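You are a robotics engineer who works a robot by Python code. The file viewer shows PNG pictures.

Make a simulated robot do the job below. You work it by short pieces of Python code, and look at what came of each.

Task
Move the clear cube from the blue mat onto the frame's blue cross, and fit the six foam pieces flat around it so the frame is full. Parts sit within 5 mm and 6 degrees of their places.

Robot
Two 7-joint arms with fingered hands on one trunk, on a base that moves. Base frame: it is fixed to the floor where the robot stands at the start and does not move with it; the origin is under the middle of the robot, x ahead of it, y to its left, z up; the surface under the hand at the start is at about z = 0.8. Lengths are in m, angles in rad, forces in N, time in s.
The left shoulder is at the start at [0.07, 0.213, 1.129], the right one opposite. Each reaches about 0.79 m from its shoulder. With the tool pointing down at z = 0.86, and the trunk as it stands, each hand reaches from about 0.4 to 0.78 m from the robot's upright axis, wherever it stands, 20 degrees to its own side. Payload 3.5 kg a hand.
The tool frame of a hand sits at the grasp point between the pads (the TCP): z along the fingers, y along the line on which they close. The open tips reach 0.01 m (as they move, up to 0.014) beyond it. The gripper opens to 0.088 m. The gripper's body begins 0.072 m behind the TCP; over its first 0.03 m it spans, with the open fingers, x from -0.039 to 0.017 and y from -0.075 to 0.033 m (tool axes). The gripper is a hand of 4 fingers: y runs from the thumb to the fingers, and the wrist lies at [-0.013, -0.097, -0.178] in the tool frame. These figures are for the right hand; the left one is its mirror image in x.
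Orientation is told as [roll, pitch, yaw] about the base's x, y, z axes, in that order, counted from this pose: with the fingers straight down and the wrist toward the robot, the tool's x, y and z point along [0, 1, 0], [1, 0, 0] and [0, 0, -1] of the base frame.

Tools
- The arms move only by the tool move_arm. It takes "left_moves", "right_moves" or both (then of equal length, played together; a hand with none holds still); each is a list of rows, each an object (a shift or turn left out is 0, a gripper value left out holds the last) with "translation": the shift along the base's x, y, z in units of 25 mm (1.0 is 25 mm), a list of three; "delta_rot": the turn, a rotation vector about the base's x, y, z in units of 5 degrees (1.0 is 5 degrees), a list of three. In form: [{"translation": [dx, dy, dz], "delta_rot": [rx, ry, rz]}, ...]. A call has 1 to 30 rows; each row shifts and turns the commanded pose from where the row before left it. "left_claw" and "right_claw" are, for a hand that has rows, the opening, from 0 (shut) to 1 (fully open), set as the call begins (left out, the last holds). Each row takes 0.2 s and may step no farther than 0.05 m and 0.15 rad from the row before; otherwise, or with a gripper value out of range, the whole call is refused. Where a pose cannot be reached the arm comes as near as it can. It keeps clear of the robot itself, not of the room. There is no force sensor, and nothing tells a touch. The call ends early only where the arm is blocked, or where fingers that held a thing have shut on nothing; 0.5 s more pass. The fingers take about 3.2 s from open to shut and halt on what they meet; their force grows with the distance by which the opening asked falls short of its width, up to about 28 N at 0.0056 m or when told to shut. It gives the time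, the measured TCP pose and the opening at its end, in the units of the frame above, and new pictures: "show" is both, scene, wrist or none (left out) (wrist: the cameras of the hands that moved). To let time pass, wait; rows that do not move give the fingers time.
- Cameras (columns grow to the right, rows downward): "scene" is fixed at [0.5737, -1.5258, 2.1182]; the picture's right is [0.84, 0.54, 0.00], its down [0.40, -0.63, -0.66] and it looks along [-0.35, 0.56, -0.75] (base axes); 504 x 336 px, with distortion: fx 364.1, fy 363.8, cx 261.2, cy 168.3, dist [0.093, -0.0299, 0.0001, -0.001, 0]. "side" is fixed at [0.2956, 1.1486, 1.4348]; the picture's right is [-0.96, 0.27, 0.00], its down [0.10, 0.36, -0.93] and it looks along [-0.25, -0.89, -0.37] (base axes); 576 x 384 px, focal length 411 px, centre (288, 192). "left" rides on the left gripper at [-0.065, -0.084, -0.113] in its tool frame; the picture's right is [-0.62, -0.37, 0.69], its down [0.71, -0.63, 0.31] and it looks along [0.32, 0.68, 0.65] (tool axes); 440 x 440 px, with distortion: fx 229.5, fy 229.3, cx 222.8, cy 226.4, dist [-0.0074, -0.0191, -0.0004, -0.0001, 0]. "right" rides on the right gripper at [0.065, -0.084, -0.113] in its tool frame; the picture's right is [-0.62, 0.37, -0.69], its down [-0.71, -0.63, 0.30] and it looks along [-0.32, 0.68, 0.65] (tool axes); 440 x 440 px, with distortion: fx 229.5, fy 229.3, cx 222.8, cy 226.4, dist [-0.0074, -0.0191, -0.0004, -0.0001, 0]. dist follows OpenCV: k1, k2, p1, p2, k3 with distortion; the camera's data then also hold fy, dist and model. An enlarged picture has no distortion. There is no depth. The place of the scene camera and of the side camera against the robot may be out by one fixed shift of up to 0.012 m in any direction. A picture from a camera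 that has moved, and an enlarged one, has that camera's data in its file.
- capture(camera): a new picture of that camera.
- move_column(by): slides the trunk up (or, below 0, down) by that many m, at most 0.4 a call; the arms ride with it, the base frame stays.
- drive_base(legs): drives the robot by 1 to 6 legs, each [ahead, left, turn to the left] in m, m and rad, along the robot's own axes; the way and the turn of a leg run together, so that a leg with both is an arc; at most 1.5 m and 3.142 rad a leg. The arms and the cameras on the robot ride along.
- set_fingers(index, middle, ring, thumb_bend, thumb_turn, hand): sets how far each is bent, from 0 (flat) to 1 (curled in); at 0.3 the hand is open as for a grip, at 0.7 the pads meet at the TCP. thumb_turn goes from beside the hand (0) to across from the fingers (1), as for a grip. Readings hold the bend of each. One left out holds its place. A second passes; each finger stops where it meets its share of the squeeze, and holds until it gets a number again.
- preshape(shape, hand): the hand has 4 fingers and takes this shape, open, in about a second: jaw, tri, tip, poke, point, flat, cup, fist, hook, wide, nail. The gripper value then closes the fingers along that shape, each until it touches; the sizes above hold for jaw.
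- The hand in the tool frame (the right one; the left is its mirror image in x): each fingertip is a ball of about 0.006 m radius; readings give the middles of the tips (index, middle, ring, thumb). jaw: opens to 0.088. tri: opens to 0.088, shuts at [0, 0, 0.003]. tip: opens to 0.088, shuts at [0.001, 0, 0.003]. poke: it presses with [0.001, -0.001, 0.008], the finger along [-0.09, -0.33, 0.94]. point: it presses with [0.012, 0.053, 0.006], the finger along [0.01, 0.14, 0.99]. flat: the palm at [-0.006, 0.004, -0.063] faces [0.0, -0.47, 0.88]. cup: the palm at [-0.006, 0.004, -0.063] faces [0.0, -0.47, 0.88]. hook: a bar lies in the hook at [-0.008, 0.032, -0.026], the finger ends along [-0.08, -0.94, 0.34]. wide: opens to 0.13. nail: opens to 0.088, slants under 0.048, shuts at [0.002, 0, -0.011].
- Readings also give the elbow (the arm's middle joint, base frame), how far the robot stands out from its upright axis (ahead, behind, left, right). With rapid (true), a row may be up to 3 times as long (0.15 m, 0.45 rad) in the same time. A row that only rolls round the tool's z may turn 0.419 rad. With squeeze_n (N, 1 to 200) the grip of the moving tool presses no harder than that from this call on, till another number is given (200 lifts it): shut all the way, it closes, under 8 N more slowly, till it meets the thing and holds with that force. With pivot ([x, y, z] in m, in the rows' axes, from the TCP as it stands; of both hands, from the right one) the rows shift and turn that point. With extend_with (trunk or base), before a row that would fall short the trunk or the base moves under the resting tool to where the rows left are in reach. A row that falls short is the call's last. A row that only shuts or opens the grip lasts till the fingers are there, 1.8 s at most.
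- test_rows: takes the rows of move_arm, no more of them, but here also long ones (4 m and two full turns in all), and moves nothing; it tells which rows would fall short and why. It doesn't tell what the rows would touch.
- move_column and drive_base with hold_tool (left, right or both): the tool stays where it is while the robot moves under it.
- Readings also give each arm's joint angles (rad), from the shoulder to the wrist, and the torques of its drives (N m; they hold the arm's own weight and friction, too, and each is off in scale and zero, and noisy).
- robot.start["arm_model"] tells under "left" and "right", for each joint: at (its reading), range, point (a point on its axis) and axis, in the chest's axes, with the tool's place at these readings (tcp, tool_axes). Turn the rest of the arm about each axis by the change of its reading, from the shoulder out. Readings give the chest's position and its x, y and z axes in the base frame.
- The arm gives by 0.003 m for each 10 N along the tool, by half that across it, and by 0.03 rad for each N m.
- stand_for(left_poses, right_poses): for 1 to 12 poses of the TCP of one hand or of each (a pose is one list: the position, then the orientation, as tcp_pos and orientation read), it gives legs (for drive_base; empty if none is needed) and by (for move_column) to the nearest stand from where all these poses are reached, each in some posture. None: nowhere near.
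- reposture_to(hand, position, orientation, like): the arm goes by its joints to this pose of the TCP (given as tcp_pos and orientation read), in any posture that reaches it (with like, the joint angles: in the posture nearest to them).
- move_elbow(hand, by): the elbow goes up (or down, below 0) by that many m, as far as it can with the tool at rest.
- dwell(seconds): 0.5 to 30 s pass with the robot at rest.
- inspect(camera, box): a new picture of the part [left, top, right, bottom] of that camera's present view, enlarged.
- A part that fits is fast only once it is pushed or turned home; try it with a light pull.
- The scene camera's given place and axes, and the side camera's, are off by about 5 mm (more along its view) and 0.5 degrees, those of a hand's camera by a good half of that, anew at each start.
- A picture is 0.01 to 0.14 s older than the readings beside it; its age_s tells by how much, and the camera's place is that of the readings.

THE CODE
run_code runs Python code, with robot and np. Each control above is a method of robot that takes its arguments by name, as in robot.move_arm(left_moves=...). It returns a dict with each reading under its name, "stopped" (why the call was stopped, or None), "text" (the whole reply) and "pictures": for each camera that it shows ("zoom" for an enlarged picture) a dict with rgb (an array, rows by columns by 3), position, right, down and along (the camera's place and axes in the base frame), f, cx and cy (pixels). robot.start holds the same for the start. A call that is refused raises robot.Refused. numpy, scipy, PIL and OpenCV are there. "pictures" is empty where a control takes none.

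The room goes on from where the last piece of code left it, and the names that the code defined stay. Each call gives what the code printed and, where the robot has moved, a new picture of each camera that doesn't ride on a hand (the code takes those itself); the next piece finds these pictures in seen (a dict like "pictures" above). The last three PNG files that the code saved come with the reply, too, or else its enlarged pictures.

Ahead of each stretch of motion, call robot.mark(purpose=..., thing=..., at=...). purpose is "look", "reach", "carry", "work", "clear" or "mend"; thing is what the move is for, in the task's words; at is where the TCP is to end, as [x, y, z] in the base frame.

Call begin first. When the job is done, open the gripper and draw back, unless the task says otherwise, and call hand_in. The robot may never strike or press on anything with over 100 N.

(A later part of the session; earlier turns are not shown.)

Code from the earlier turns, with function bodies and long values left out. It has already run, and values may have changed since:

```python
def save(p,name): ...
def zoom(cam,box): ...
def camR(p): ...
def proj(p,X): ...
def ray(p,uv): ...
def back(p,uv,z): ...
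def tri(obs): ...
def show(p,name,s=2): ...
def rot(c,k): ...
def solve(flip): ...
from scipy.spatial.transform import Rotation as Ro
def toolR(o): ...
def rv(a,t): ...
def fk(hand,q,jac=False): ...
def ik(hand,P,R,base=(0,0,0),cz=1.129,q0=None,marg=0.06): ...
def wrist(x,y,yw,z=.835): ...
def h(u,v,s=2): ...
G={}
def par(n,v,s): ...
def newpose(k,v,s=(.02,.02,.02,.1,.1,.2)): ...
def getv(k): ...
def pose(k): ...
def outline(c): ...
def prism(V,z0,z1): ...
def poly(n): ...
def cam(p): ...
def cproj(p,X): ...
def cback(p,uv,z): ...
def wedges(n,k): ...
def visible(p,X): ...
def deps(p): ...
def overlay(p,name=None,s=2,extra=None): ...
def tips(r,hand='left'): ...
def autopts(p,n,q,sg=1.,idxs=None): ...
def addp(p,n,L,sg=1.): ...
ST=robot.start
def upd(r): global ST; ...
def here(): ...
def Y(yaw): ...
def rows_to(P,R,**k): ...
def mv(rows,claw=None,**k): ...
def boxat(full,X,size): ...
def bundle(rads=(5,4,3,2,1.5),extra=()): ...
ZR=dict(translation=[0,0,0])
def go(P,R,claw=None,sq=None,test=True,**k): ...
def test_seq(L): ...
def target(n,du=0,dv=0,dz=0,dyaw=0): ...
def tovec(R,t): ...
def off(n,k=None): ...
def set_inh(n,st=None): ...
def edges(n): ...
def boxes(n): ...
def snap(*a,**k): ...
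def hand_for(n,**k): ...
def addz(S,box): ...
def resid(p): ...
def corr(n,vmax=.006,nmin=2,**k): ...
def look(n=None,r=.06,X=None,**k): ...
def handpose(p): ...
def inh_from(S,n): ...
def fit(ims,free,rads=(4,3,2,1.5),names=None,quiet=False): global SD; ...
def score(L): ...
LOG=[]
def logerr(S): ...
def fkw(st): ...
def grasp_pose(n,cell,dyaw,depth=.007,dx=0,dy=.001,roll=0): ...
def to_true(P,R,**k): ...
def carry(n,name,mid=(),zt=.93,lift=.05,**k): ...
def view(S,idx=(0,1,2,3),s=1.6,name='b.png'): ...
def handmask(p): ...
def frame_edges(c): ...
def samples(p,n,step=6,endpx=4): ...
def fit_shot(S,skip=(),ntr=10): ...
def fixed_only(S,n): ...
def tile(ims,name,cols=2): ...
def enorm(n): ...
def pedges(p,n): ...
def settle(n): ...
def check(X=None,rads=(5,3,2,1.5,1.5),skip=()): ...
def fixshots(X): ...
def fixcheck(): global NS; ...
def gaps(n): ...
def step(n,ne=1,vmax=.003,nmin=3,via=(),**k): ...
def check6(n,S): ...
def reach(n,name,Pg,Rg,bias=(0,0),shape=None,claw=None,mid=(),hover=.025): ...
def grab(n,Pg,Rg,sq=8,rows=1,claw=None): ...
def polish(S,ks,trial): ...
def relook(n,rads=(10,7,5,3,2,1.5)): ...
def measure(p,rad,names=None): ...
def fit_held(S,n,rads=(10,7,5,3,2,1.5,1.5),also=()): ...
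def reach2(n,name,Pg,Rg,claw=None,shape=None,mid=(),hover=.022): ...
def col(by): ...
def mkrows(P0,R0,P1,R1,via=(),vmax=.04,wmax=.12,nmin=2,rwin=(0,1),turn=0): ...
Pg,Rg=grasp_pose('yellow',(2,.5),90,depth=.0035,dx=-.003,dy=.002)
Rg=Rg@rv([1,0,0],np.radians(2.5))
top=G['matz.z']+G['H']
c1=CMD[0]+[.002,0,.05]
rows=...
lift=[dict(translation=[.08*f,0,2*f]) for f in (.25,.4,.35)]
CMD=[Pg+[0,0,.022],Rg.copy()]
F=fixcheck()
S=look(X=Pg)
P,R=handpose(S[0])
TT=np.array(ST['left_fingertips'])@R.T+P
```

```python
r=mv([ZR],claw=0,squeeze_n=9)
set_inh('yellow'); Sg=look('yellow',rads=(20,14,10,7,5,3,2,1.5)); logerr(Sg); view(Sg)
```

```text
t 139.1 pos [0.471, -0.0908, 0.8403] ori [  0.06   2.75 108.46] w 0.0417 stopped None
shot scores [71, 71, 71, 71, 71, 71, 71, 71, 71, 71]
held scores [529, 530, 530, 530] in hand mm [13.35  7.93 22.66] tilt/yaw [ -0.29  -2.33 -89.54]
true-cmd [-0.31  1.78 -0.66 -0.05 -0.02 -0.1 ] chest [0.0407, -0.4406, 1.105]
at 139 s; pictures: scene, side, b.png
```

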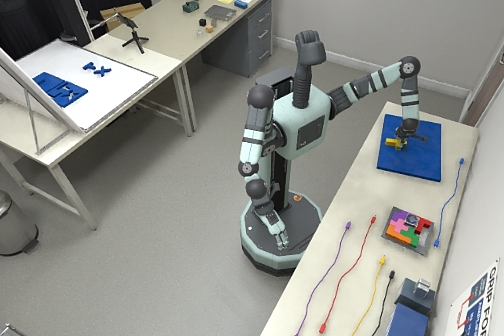

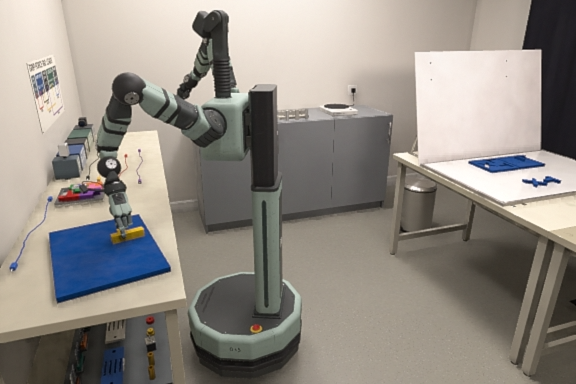

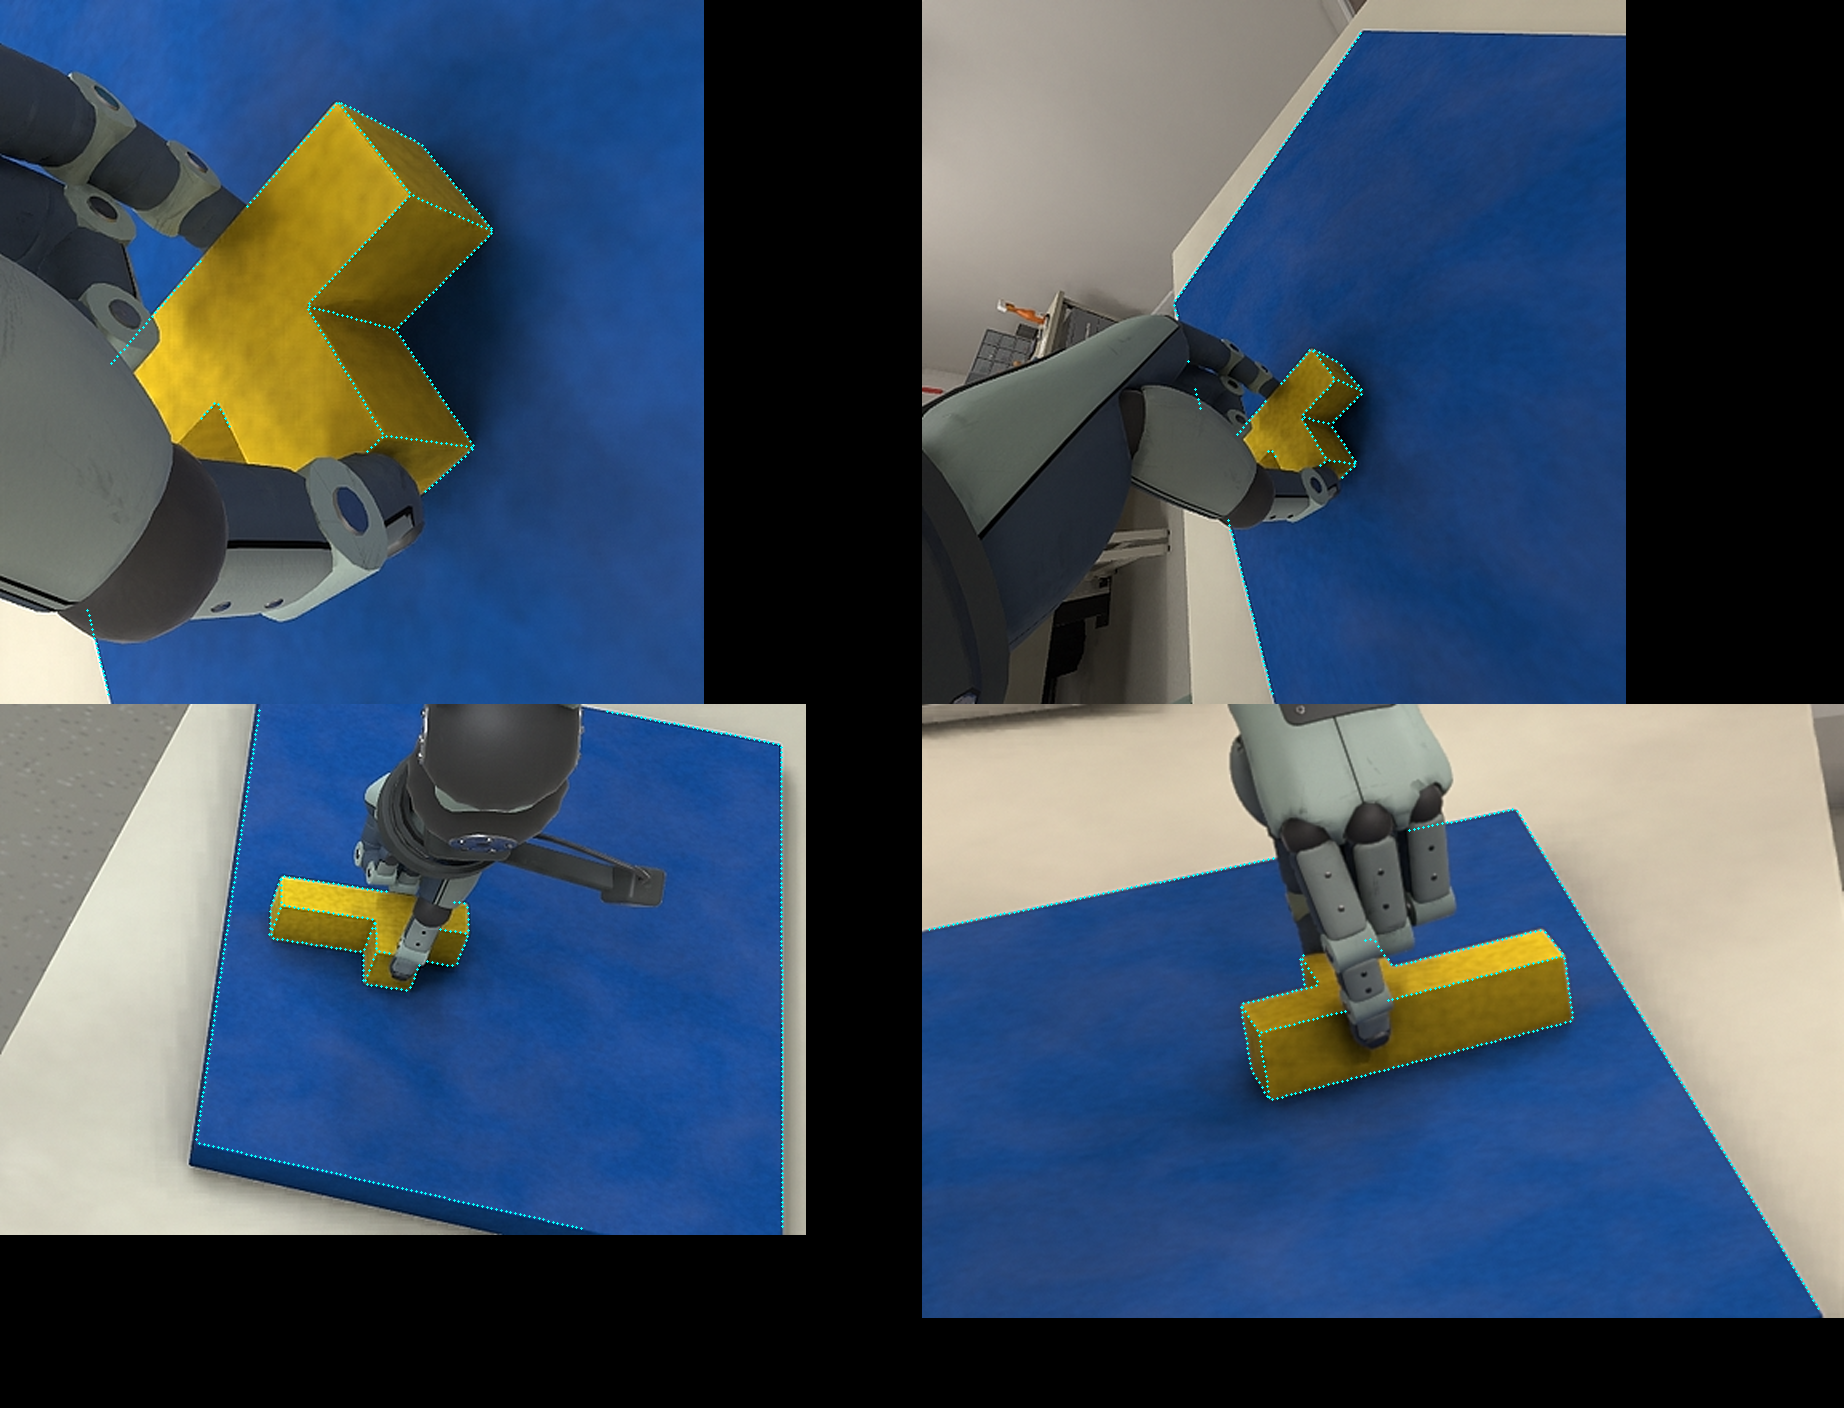

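```python
import inspect
print(r['text'])
print(tips(ST))
```

```text
t: 139.1
left_tcp_pos: [0.471, -0.0908, 0.8403]
left_orientation: [0.001, 0.048, 1.893]
left_gripper_width: 0.0417
left_shape: tip
left_bend: [0.5, 0.97, 0.99, 0.51, 1.0]
left_fingertips: [[0.0006, 0.0267, 0.0029], [0.0079, -0.003, -0.0437], [0.0215, -0.0063, -0.0507], [0.0001, -0.0262, 0.0021]]
left_joint angles: [2.512, 0.737, -0.072, 2.112, 1.14, -0.169, 1.48]
left_joint torques: [8.54, -6.97, 3.12, -1.03, 0.78, 0.15, 0.03]
left_elbow: [0.3906, -0.1317, 1.2648]
right_tcp_pos: [0.273, -0.9499, 1.0125]
right_orientation: [-0.001, 0.0, -0.363]
right_gripper_width: 0.0879
right_shape: jaw
right_bend: [0.3, 0.3, 0.3, 0.3, 0.97]
right_fingertips: [[0.005, 0.0486, 0.0022], [-0.0091, 0.0501, 0.0038], [-0.0226, 0.0509, 0.0005], [-0.0005, -0.0506, 0.0011]]
right_joint angles: [2.957, 0.119, -0.836, 2.213, -0.531, -0.206, -0.579]
right_joint torques: [6.49, -5.38, 0.05, -3.86, -0.46, 0.23, -0.04]
right_elbow: [0.0755, -0.7423, 1.3883]
left joints allow a turn about the tool's z of: [1.047, -2.269]
trunk travel left (down, up): [-0.667, 0.173]
robot x, y, heading: [0.0392, -0.4402, -0.359]
stands out: [0.463, 0.265, 0.522, 0.457]
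chest position: [0.0407, -0.4406, 1.105]
chest axes: [[0.935, -0.3547, -0.0022], [0.3547, 0.935, -0.0004], [0.0022, -0.0004, 1.0]]
[[ 0.462  -0.0658  0.8361]
 [ 0.4638 -0.0941  0.8841]
 [ 0.4519 -0.1013  0.8913]
 [ 0.4792 -0.1158  0.8395]]
at 139 s; pictures: none, as the robot has not moved
```

```python
n='yellow'
P,R=hand_for(n,du=5,dv=-3,dz=33)
rows=mkrows(CMD[0],CMD[1],P,R,via=[CMD[0]+[0,0,.025],[*CMD[0][:2],.93],[*P[:2],.95],[*P[:2],.90]],vmax=.04,rwin=(.08,.85))
print(P,len(rows),robot.test_rows(left_moves=rows)['text'])
robot.mark(purpose="carry",thing="yellow foam piece",at=hand_for(n)[0].tolist())
go(CMD[0]+[0,0,.03],CMD[1],vmax=.012)
S=look(n,rads=(20,14,10,7,5,3,2,1.5)); logerr(S); view(S)
```

```text
[ 0.7098 -0.5509  0.8657] 22 every row is in reach
left fingertips at the last pose, as now bent (base frame): [[0.736, -0.551, 0.861], [0.708, -0.544, 0.909], [0.704, -0.531, 0.916], [0.682, -0.552, 0.864]]
t 141.0 pos [0.4717, -0.0929, 0.8712] ori [  0.06   2.75 108.46] w 0.0412 stopped None
   err mm [-0.2 -1.7  0.4] deg [-0.05  0.13 -0.08] q [2.621, 0.705, -0.098, 2.135, 1.175, -0.236, 1.442]
shot scores [110, 110, 110, 110, 110, 110, 110, 110, 110, 110]
held scores [583, 583, 583, 583] in hand mm [13.36  7.94 22.62] tilt/yaw [ -0.31  -2.52 -89.53]
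true-cmd [ 0.23  1.58 -0.68 -0.    0.05 -0.15] chest [0.0407, -0.4406, 1.1051]
at 141 s; pictures: scene, side, b.png
```

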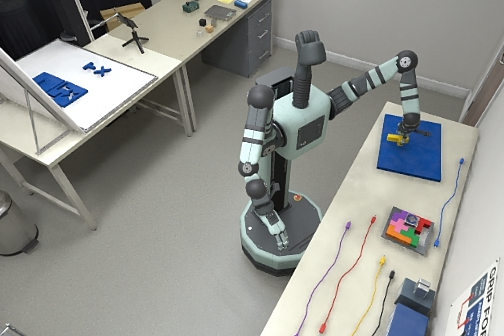

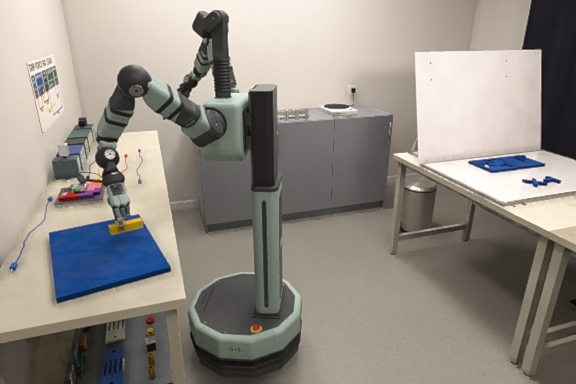

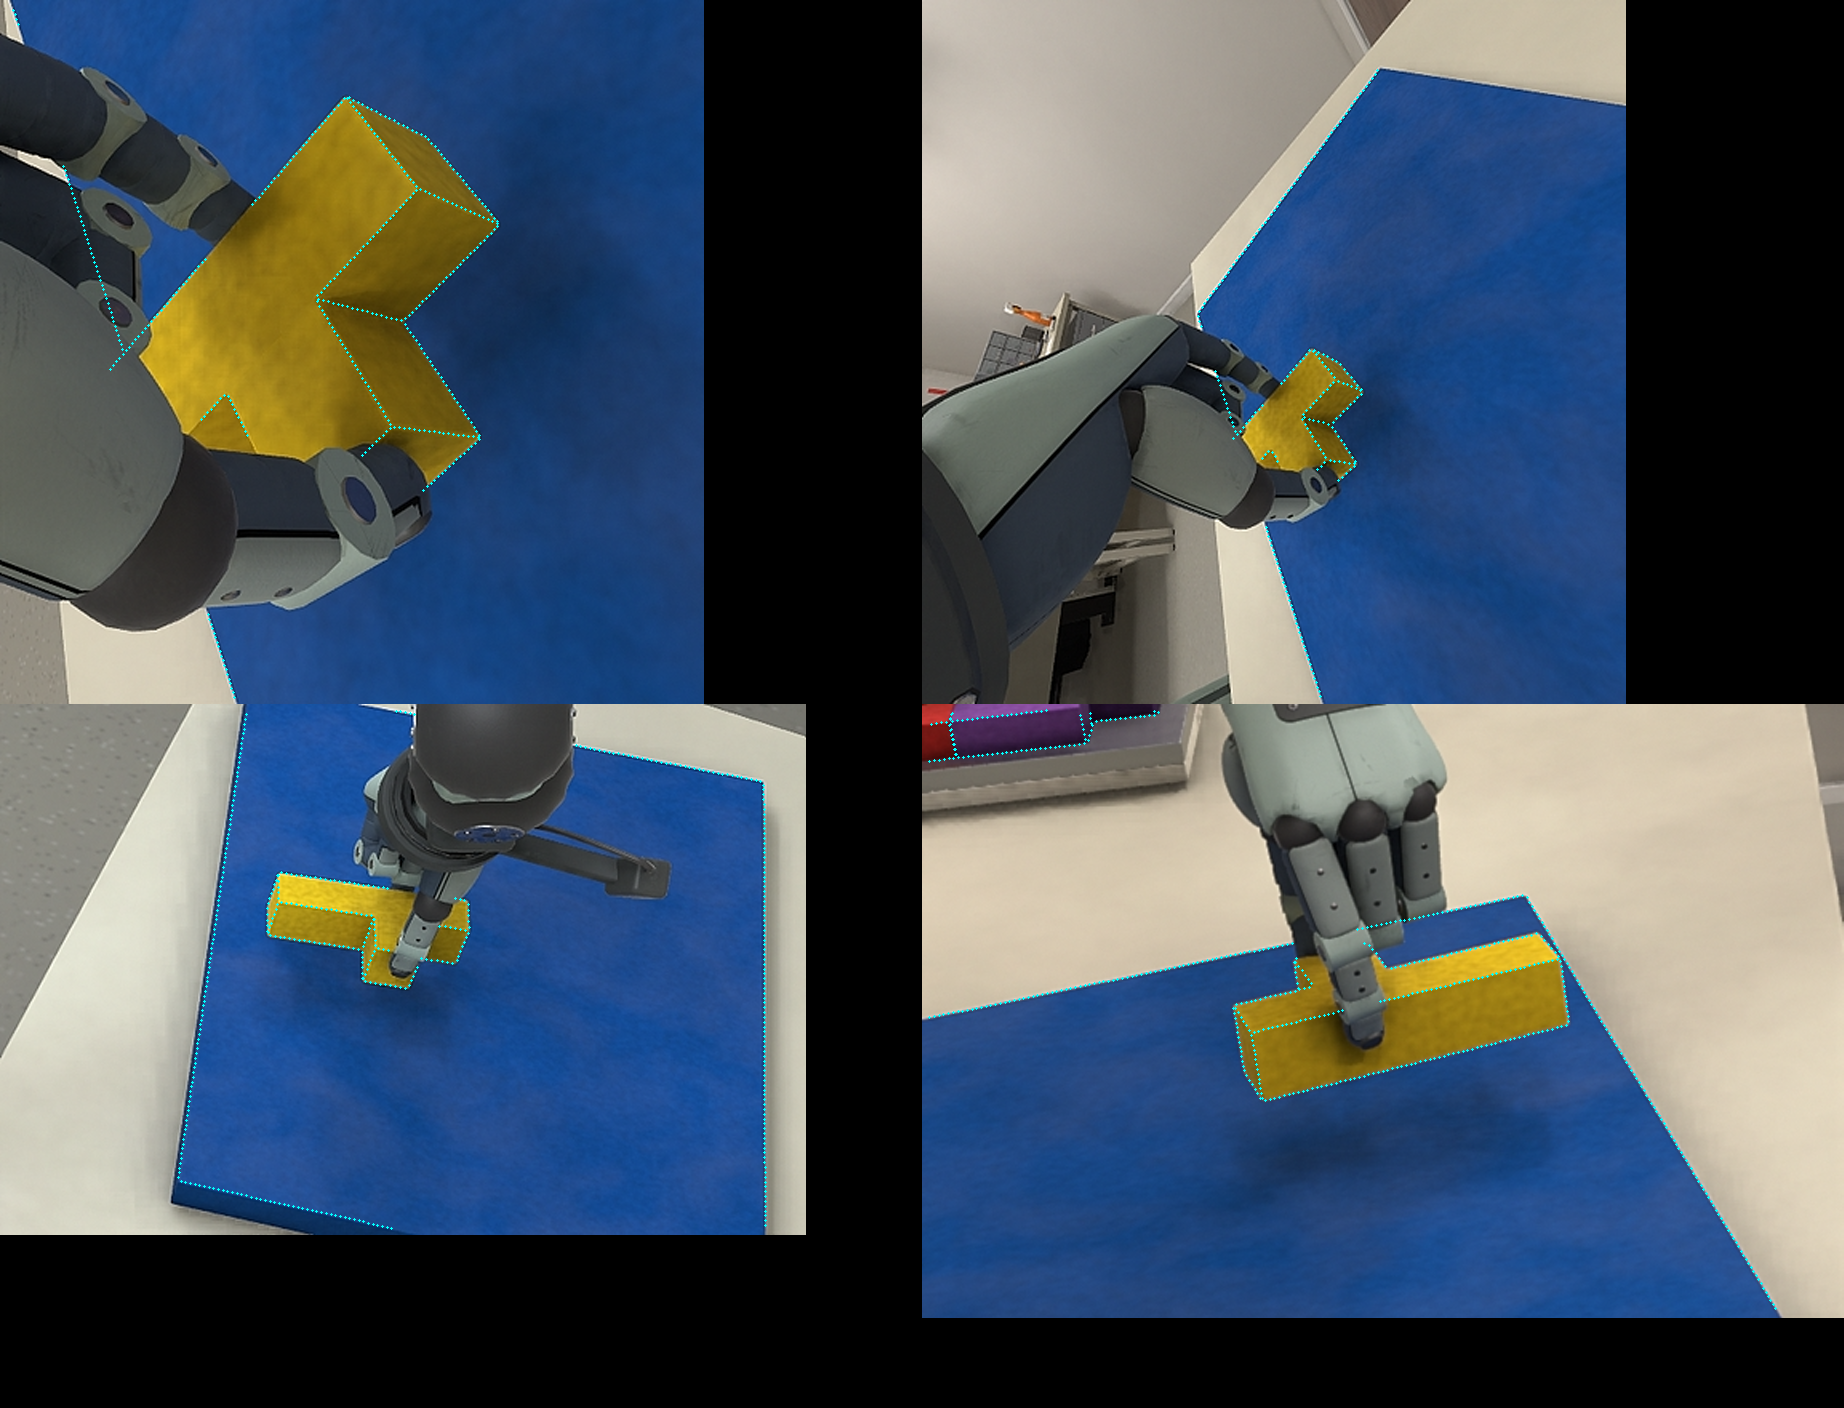

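```python
carry('yellow','yellow foam piece',du=4,dv=-1.5,dz=33)
S=relook('yellow',rads=(20,14,10,7,5,3,2,1.5)); view(S)
```

```text
t 145.9 pos [0.7088, -0.5515, 0.8649] ori [0.11 2.58 2.12] w 0.0412 stopped None
   err mm [-0.1 -2.  -0.8] deg [-0.19  0.05  0.14] q [2.016, -0.11, 0.351, 1.126, 0.611, -0.276, 0.218]
shot scores [955, 665, 666, 664, 660, 960, 954, 960, 955, 955]
held scores [1719, 1719, 1719, 1719] in hand mm [13.44  7.8  22.31] tilt/yaw [  0.37  -2.48 -89.2 ]
le:403/0.19/79% le:372/0.13/83% sc:420/0.30/75% si:342/0.20/83% le:479/0.19/76% le:769/0.12/82%
polish 1721 1721
true-cmd [ 0.57 -2.53 -0.84  0.05  0.02  0.1 ] chest [0.0417, -0.4416, 1.1039]
OFF [ 4.31 -3.93 32.49  0.72  0.06  0.42] fixed cams [ 4.32 -3.99 32.5 ] {'cube': [0.0, 0.29, 0.07], 'pink': [-0.7, 0.03, -0.05], 'purple': [-0.18, -0.97, 0.28], 'orange': [-0.51, -0.41, -0.57], 'green': [-0.85, -0.56, 0.27], 'red': [-1.23, 0.79, 0.59]}
gaps {'frame': {'-v': -2.87, '+u': -3.36}, 'green': {'-u': 6.25, '-v': -2.71}, 'red': {'-u': 5.97, '+v': 5.84}} bottom z 31.9..33.1
at 146 s; pictures: scene, side, b.png
```

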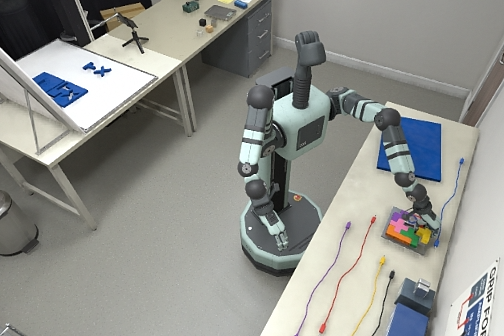

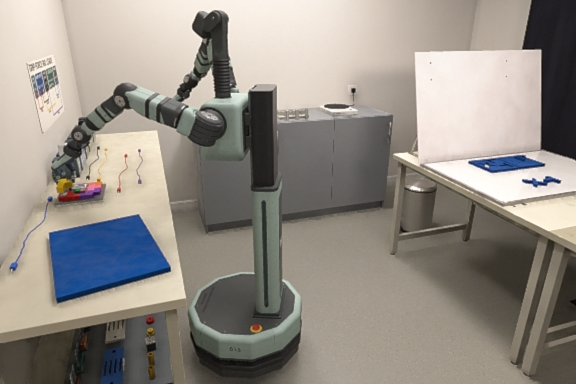

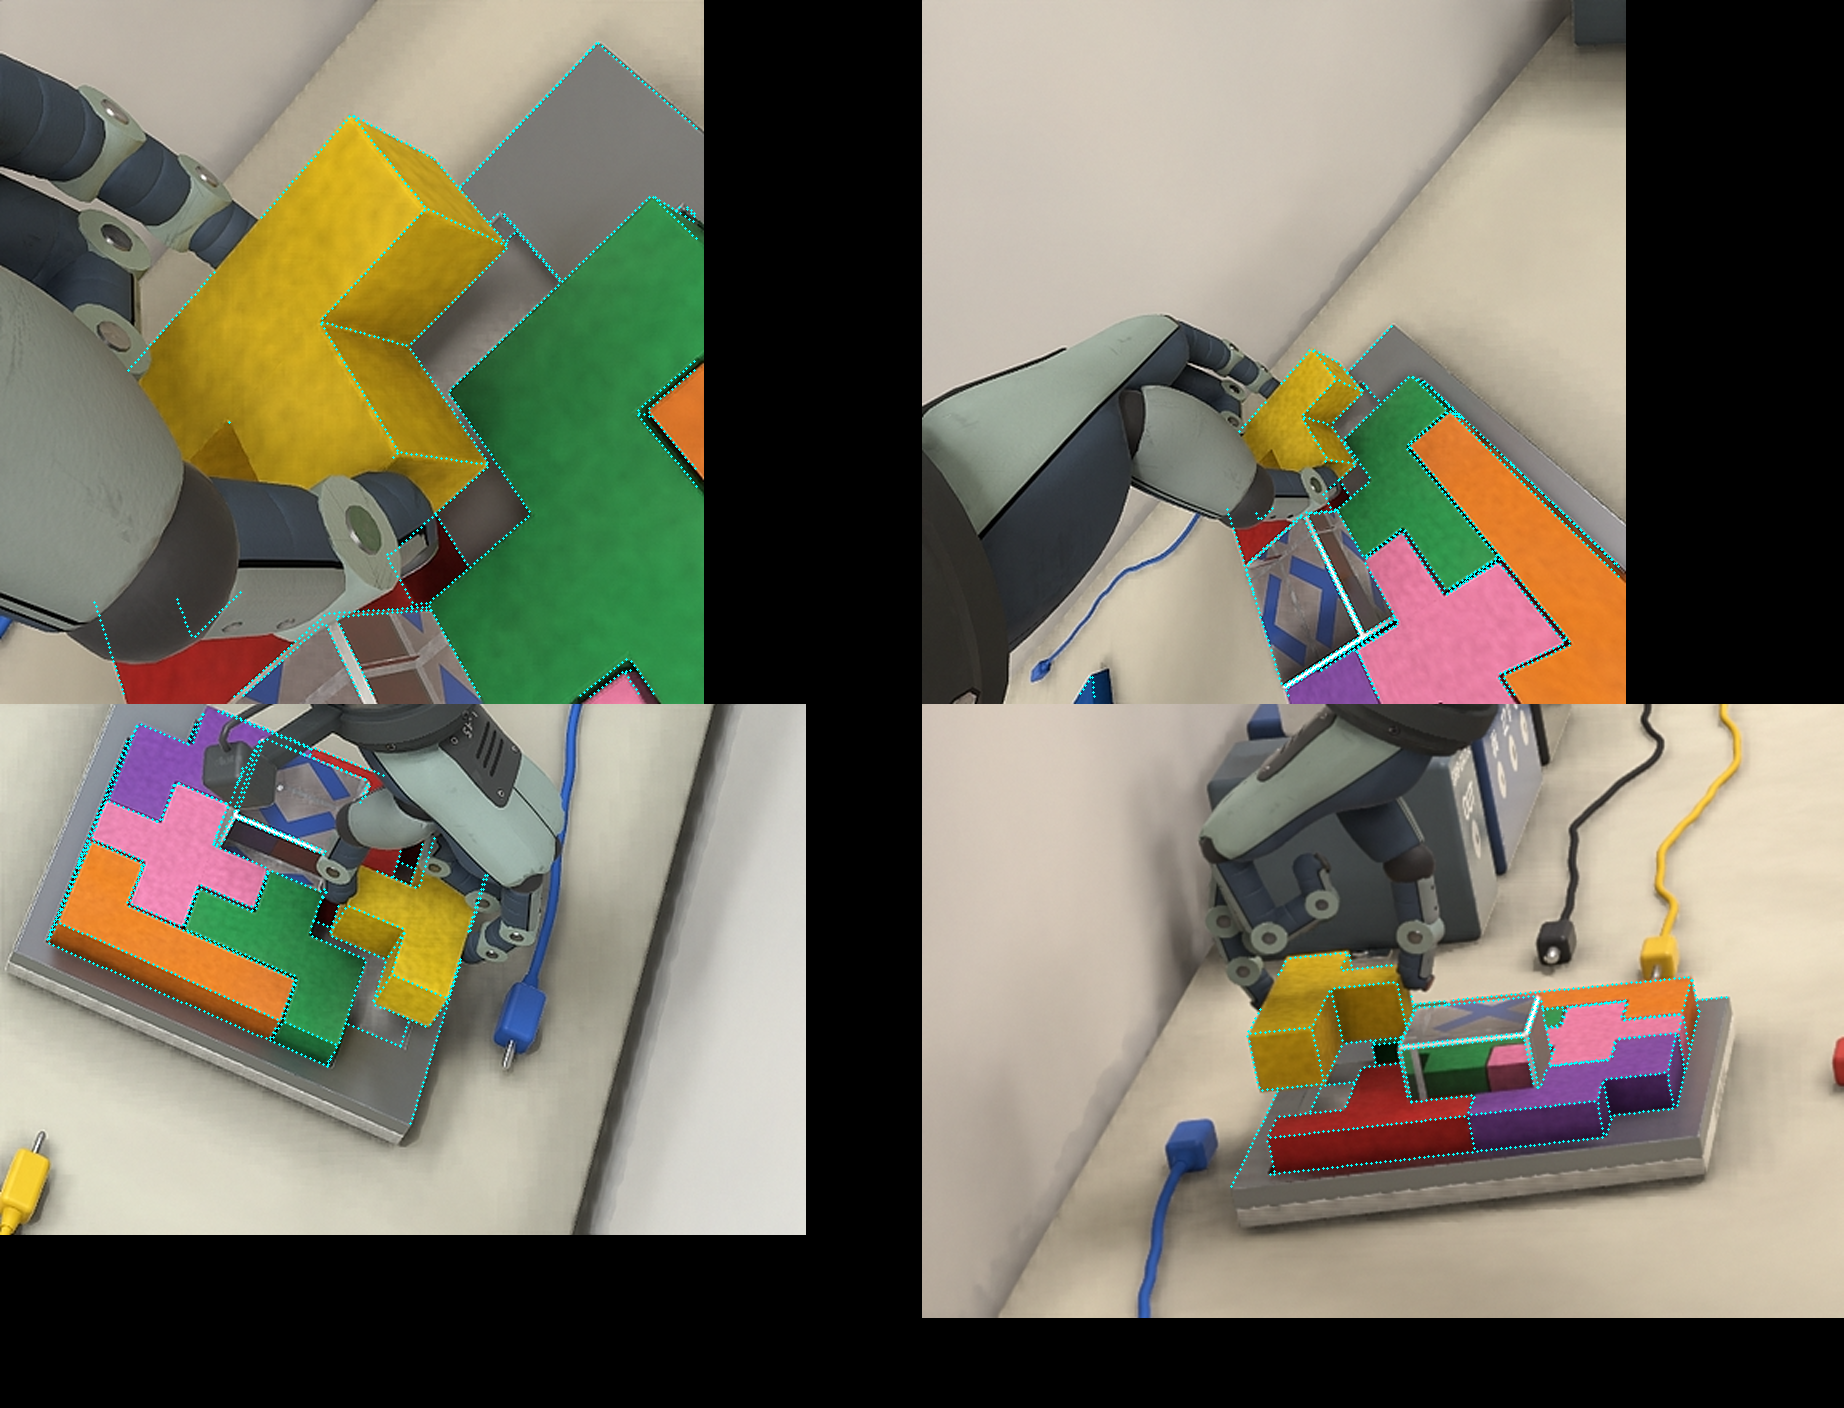

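```python
for l in LOG[-14:]: print(np.round(l[2],2))
S=step('yellow',ne=1,du=1.8,dv=0.0,dz=27); view(S)
```

```text
[-1.54 -0.65 -0.99  0.41  0.4  -0.28]
[-1.11  0.22 -0.64  0.26  0.32 -0.24]
[-1.43 -0.03 -0.49  0.01  0.55 -0.35]
[ 0.42 -0.   -1.65 -0.27 -0.09 -0.23]
[ 0.05  0.01 -1.25 -0.11  0.24  0.1 ]
[-1.08 -0.57 -1.03  0.2   0.06 -0.  ]
[-1.06  0.47 -0.98  0.09  0.56  0.22]
[-0.87  0.02 -1.3   0.1   0.42  0.44]
[-1.56 -0.55 -0.85  0.15  0.51  0.34]
[-0.52  1.32 -0.82  0.21  0.15  0.09]
[-0.    1.41 -0.91 -0.01  0.08  0.07]
[-0.31  1.78 -0.66 -0.05 -0.02 -0.1 ]
[ 0.23  1.58 -0.68 -0.    0.05 -0.15]
[ 0.57 -2.53 -0.84  0.05  0.02  0.1 ]
step mm [-2.82  4.15 -5.33]
t 147.7 pos [0.7046, -0.5449, 0.8596] ori [-0.23  2.23  1.66] w 0.0412 stopped None
   err mm [-1.4  0.4 -0.8] deg [ 0.19 -0.21  0.12] q [2.026, -0.087, 0.356, 1.182, 0.595, -0.23, 0.223]
shot scores [1215, 1215, 1215, 1215, 1208, 1215, 1215, 1210, 1215, 1215]
held scores [1869, 1869, 1869, 1869] in hand mm [13.41  7.87 22.33] tilt/yaw [  0.27  -2.77 -89.15]
le:453/0.14/80% le:396/0.15/77% sc:427/0.30/74% si:335/0.21/85% le:567/0.15/77% le:795/0.10/87%
polish 1869 1870
true-cmd [-0.31 -0.28 -1.36  0.19 -0.05  0.04] chest [0.0416, -0.4415, 1.1039]
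OFF [ 1.12  2.29 26.5   0.03 -0.39 -0.  ] fixed cams [ 1.09  2.2  26.44] {'cube': [-0.05, 0.43, 0.1], 'pink': [-0.78, 0.12, -0.09], 'purple': [-0.22, -1.01, 0.2], 'orange': [-0.55, -0.3, -0.54], 'green': [-0.88, -0.46, 0.34], 'red': [-1.22, 0.74, 0.48]}
gaps {'frame': {'-v': 3.4, '+u': 0.13}, 'green': {'-u': 2.89, '-v': 3.52}, 'red': {'-u': 2.92, '+v': -0.68}} bottom z 26.3..26.6
at 148 s; pictures: scene, side, b.png
```

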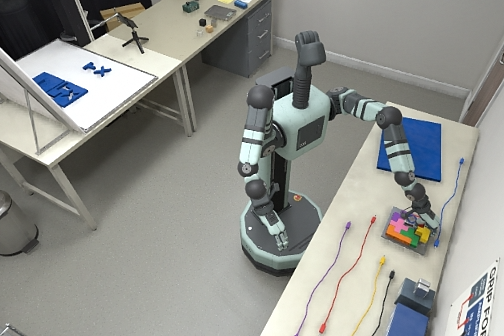

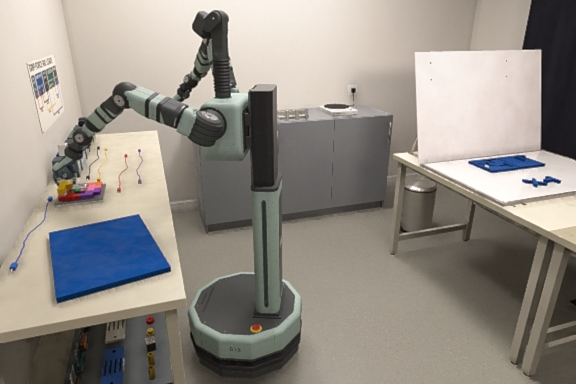

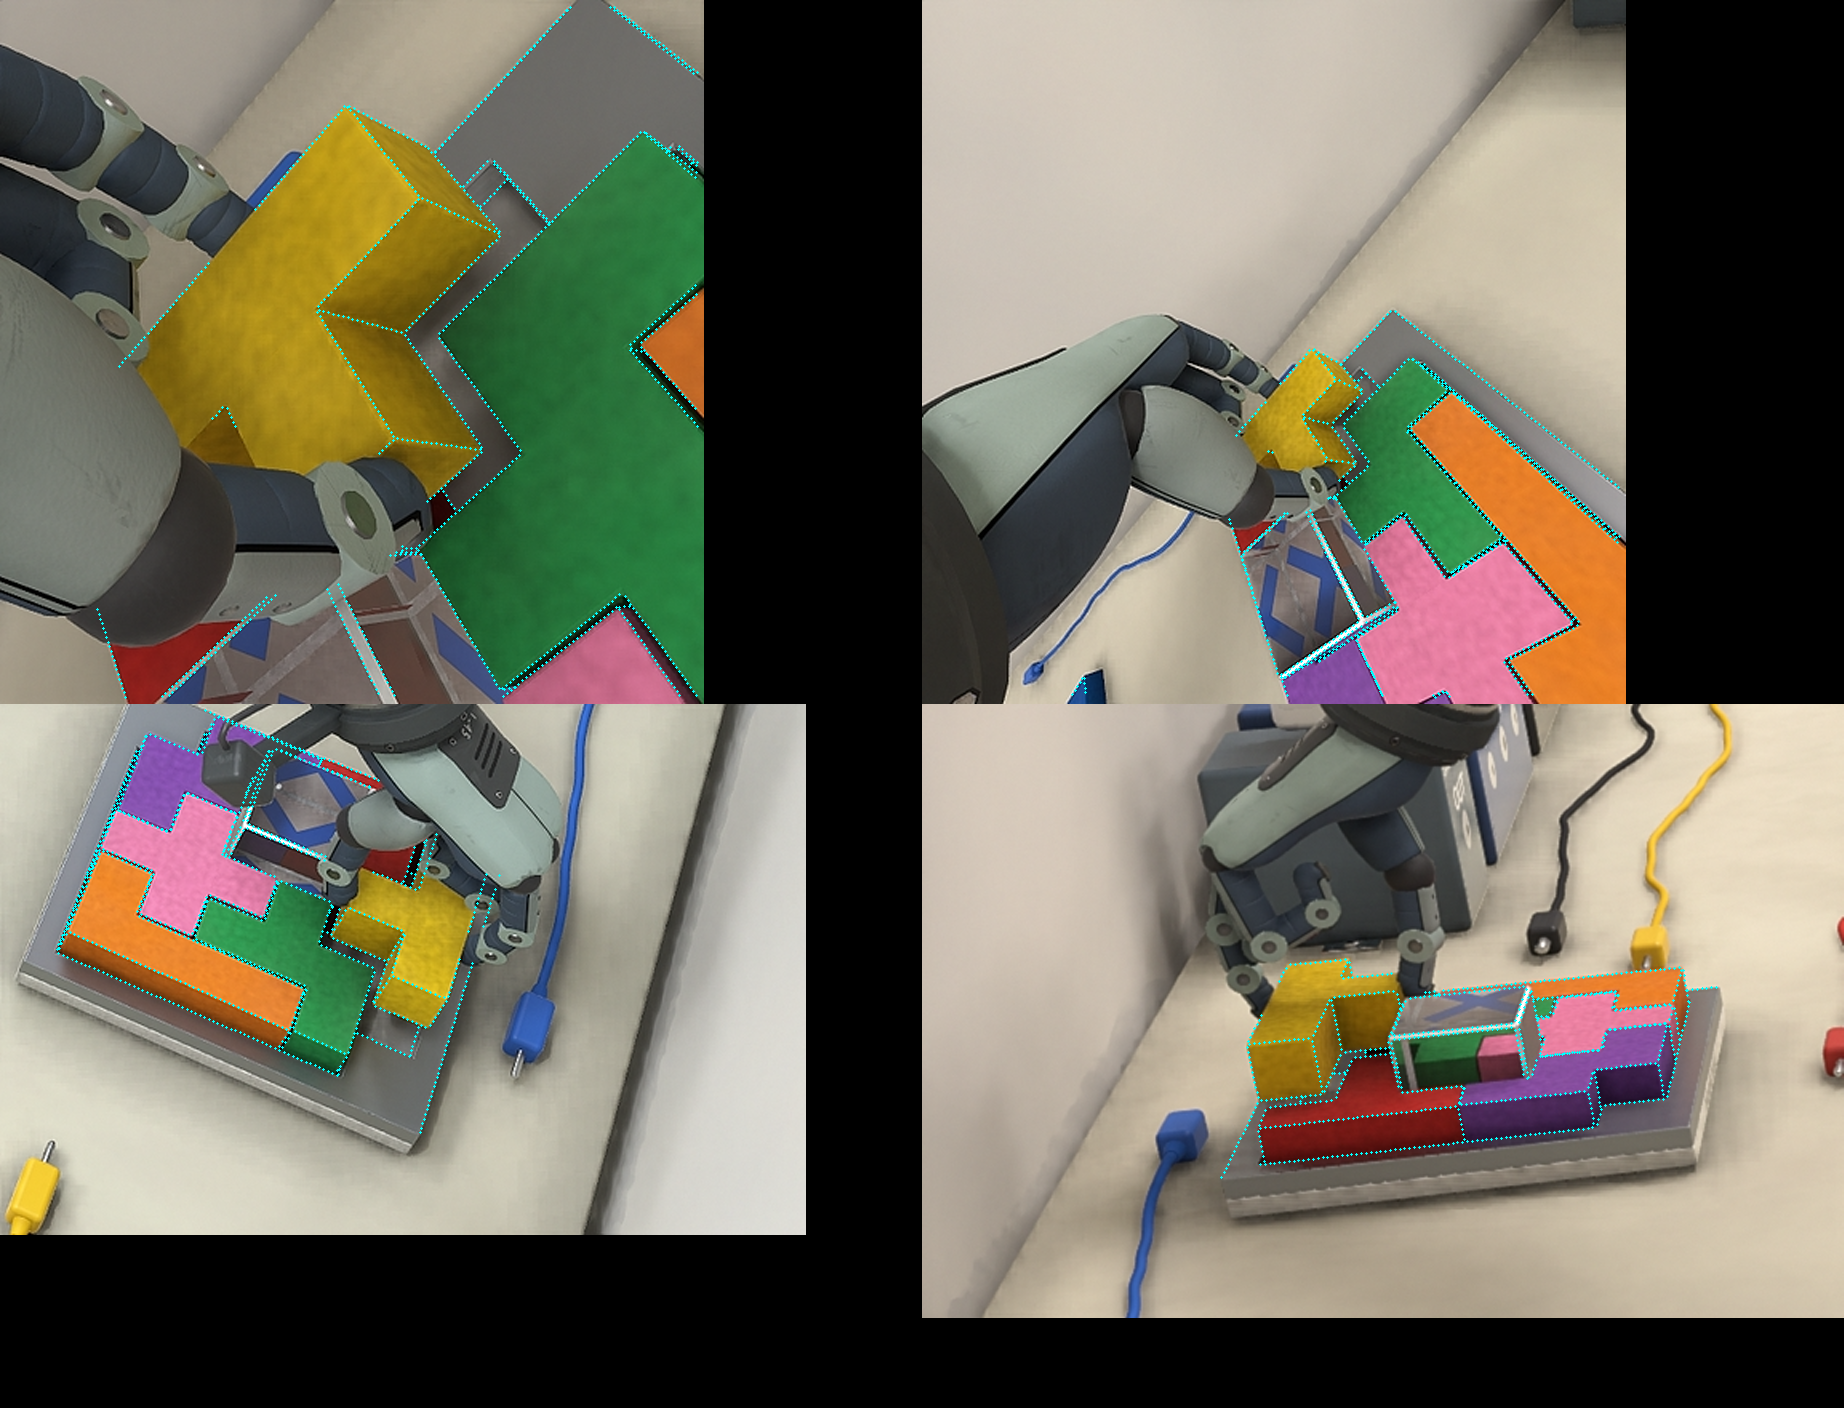

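```python
S=step('yellow',ne=1,du=1.2,dv=0.4,dz=25.0)
```

```text
step mm [ 0.31 -1.86 -1.44]
t 148.4 pos [0.7061, -0.5463, 0.8594] ori [-0.46  2.81  1.55] w 0.0412 stopped None
   err mm [-0.3  0.9  0.5] deg [-0.   -0.03  0.01] q [2.019, -0.087, 0.354, 1.162, 0.592, -0.246, 0.218]
shot scores [1267, 1266, 1267, 1267, 1265, 1268, 1263, 1268, 1267, 1267]
held scores [1858, 1858, 1858, 1858] in hand mm [13.39  7.83 22.26] tilt/yaw [  0.27  -2.81 -89.14]
le:469/0.15/78% le:409/0.16/77% sc:422/0.33/76% si:332/0.21/84% le:571/0.17/75% le:819/0.11/84%
polish 1860 1860
true-cmd [ 0.55  0.18 -0.3   0.02  0.13  0.07] chest [0.0416, -0.4415, 1.1039]
OFF [ 1.97  0.75 26.06 -0.16  0.15  0.04] fixed cams [ 1.9   0.79 25.98] {'cube': [-0.01, 0.47, 0.09], 'pink': [-0.73, 0.14, -0.12], 'purple': [-0.21, -0.97, 0.15], 'orange': [-0.53, -0.3, -0.55], 'green': [-0.85, -0.45, 0.34], 'red': [-1.2, 0.62, 0.49]}
gaps {'frame': {'-v': 1.85, '+u': -0.74}, 'green': {'-u': 3.74, '-v': 1.96}, 'red': {'-u': 3.74, '+v': 0.77}} bottom z 25.9..26.2
at 148 s; pictures: scene, side, 650_zoom.png, 651_zoom.png, 652_zoom.png
```

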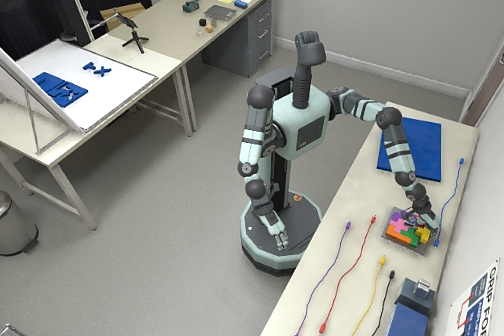

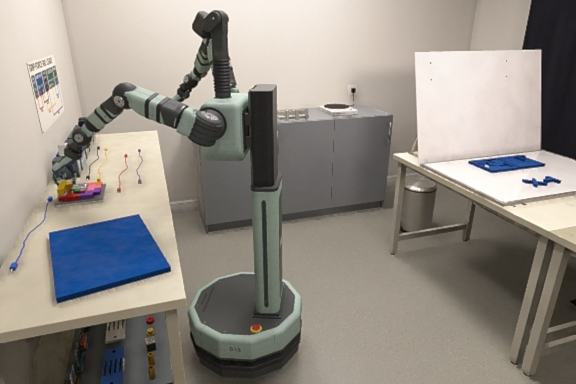

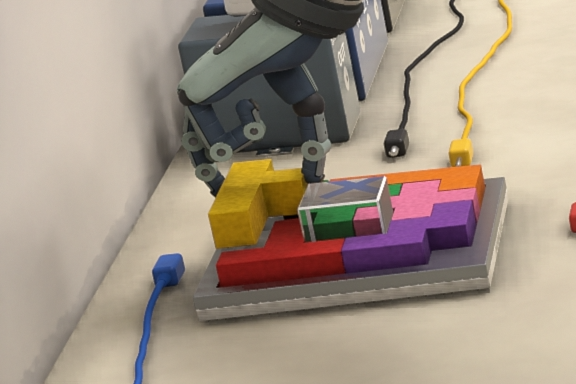

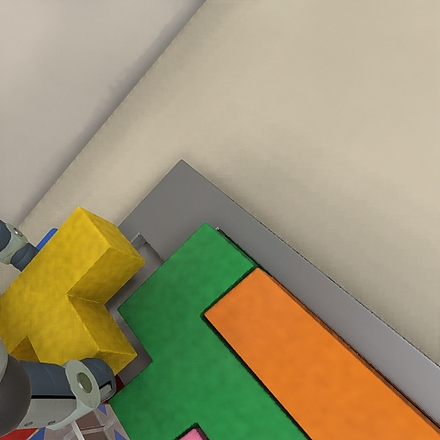

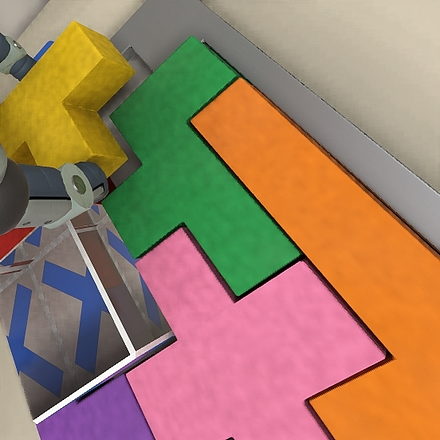

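```python
S=step('yellow',ne=2,du=0.6,dv=0.15,dz=19,via=[dict(du=1.2,dv=0.15,dz=24.5)],vmax=.002); view(S)
```

```text
step mm [-0.98 -0.48 -6.59]
t 149.7 pos [0.7052, -0.5482, 0.8515] ori [-0.46  2.81  1.55] w 0.0412 stopped None
   err mm [-0.2 -0.6 -0.8] deg [-0.08  0.02  0.03] q [2.004, -0.091, 0.354, 1.161, 0.59, -0.234, 0.225]
shot scores [1254, 1253, 1253, 1253, 877, 1027, 1257, 1250, 1254, 1254]
held scores [1824, 1823, 1824, 1824] in hand mm [13.36  7.9  22.3 ] tilt/yaw [  0.18  -2.96 -89.15]
le:460/0.16/80% le:400/0.13/78% sc:394/0.34/76% si:328/0.18/88% le:555/0.15/73% le:761/0.09/85%
polish 1824 1824
true-cmd [ 0.23 -0.11 -1.07 -0.02  0.1   0.06] chest [0.0416, -0.4415, 1.1039]
OFF [ 0.74  0.01 18.68 -0.22 -0.08  0.  ] fixed cams [ 0.71 -0.11 18.61] {'cube': [-0.01, 0.41, 0.09], 'pink': [-0.73, 0.1, -0.11], 'purple': [-0.2, -0.99, 0.02], 'orange': [-0.53, -0.31, -0.56], 'green': [-0.87, -0.46, 0.35], 'red': [-1.16, 0.57, 0.61]}
gaps {'frame': {'-v': 1.12, '+u': 0.51}, 'green': {'-u': 2.49, '-v': 1.23}, 'red': {'-u': 2.38, '+v': 1.41}} bottom z 18.5..18.9
at 150 s; pictures: scene, side, b.png
```

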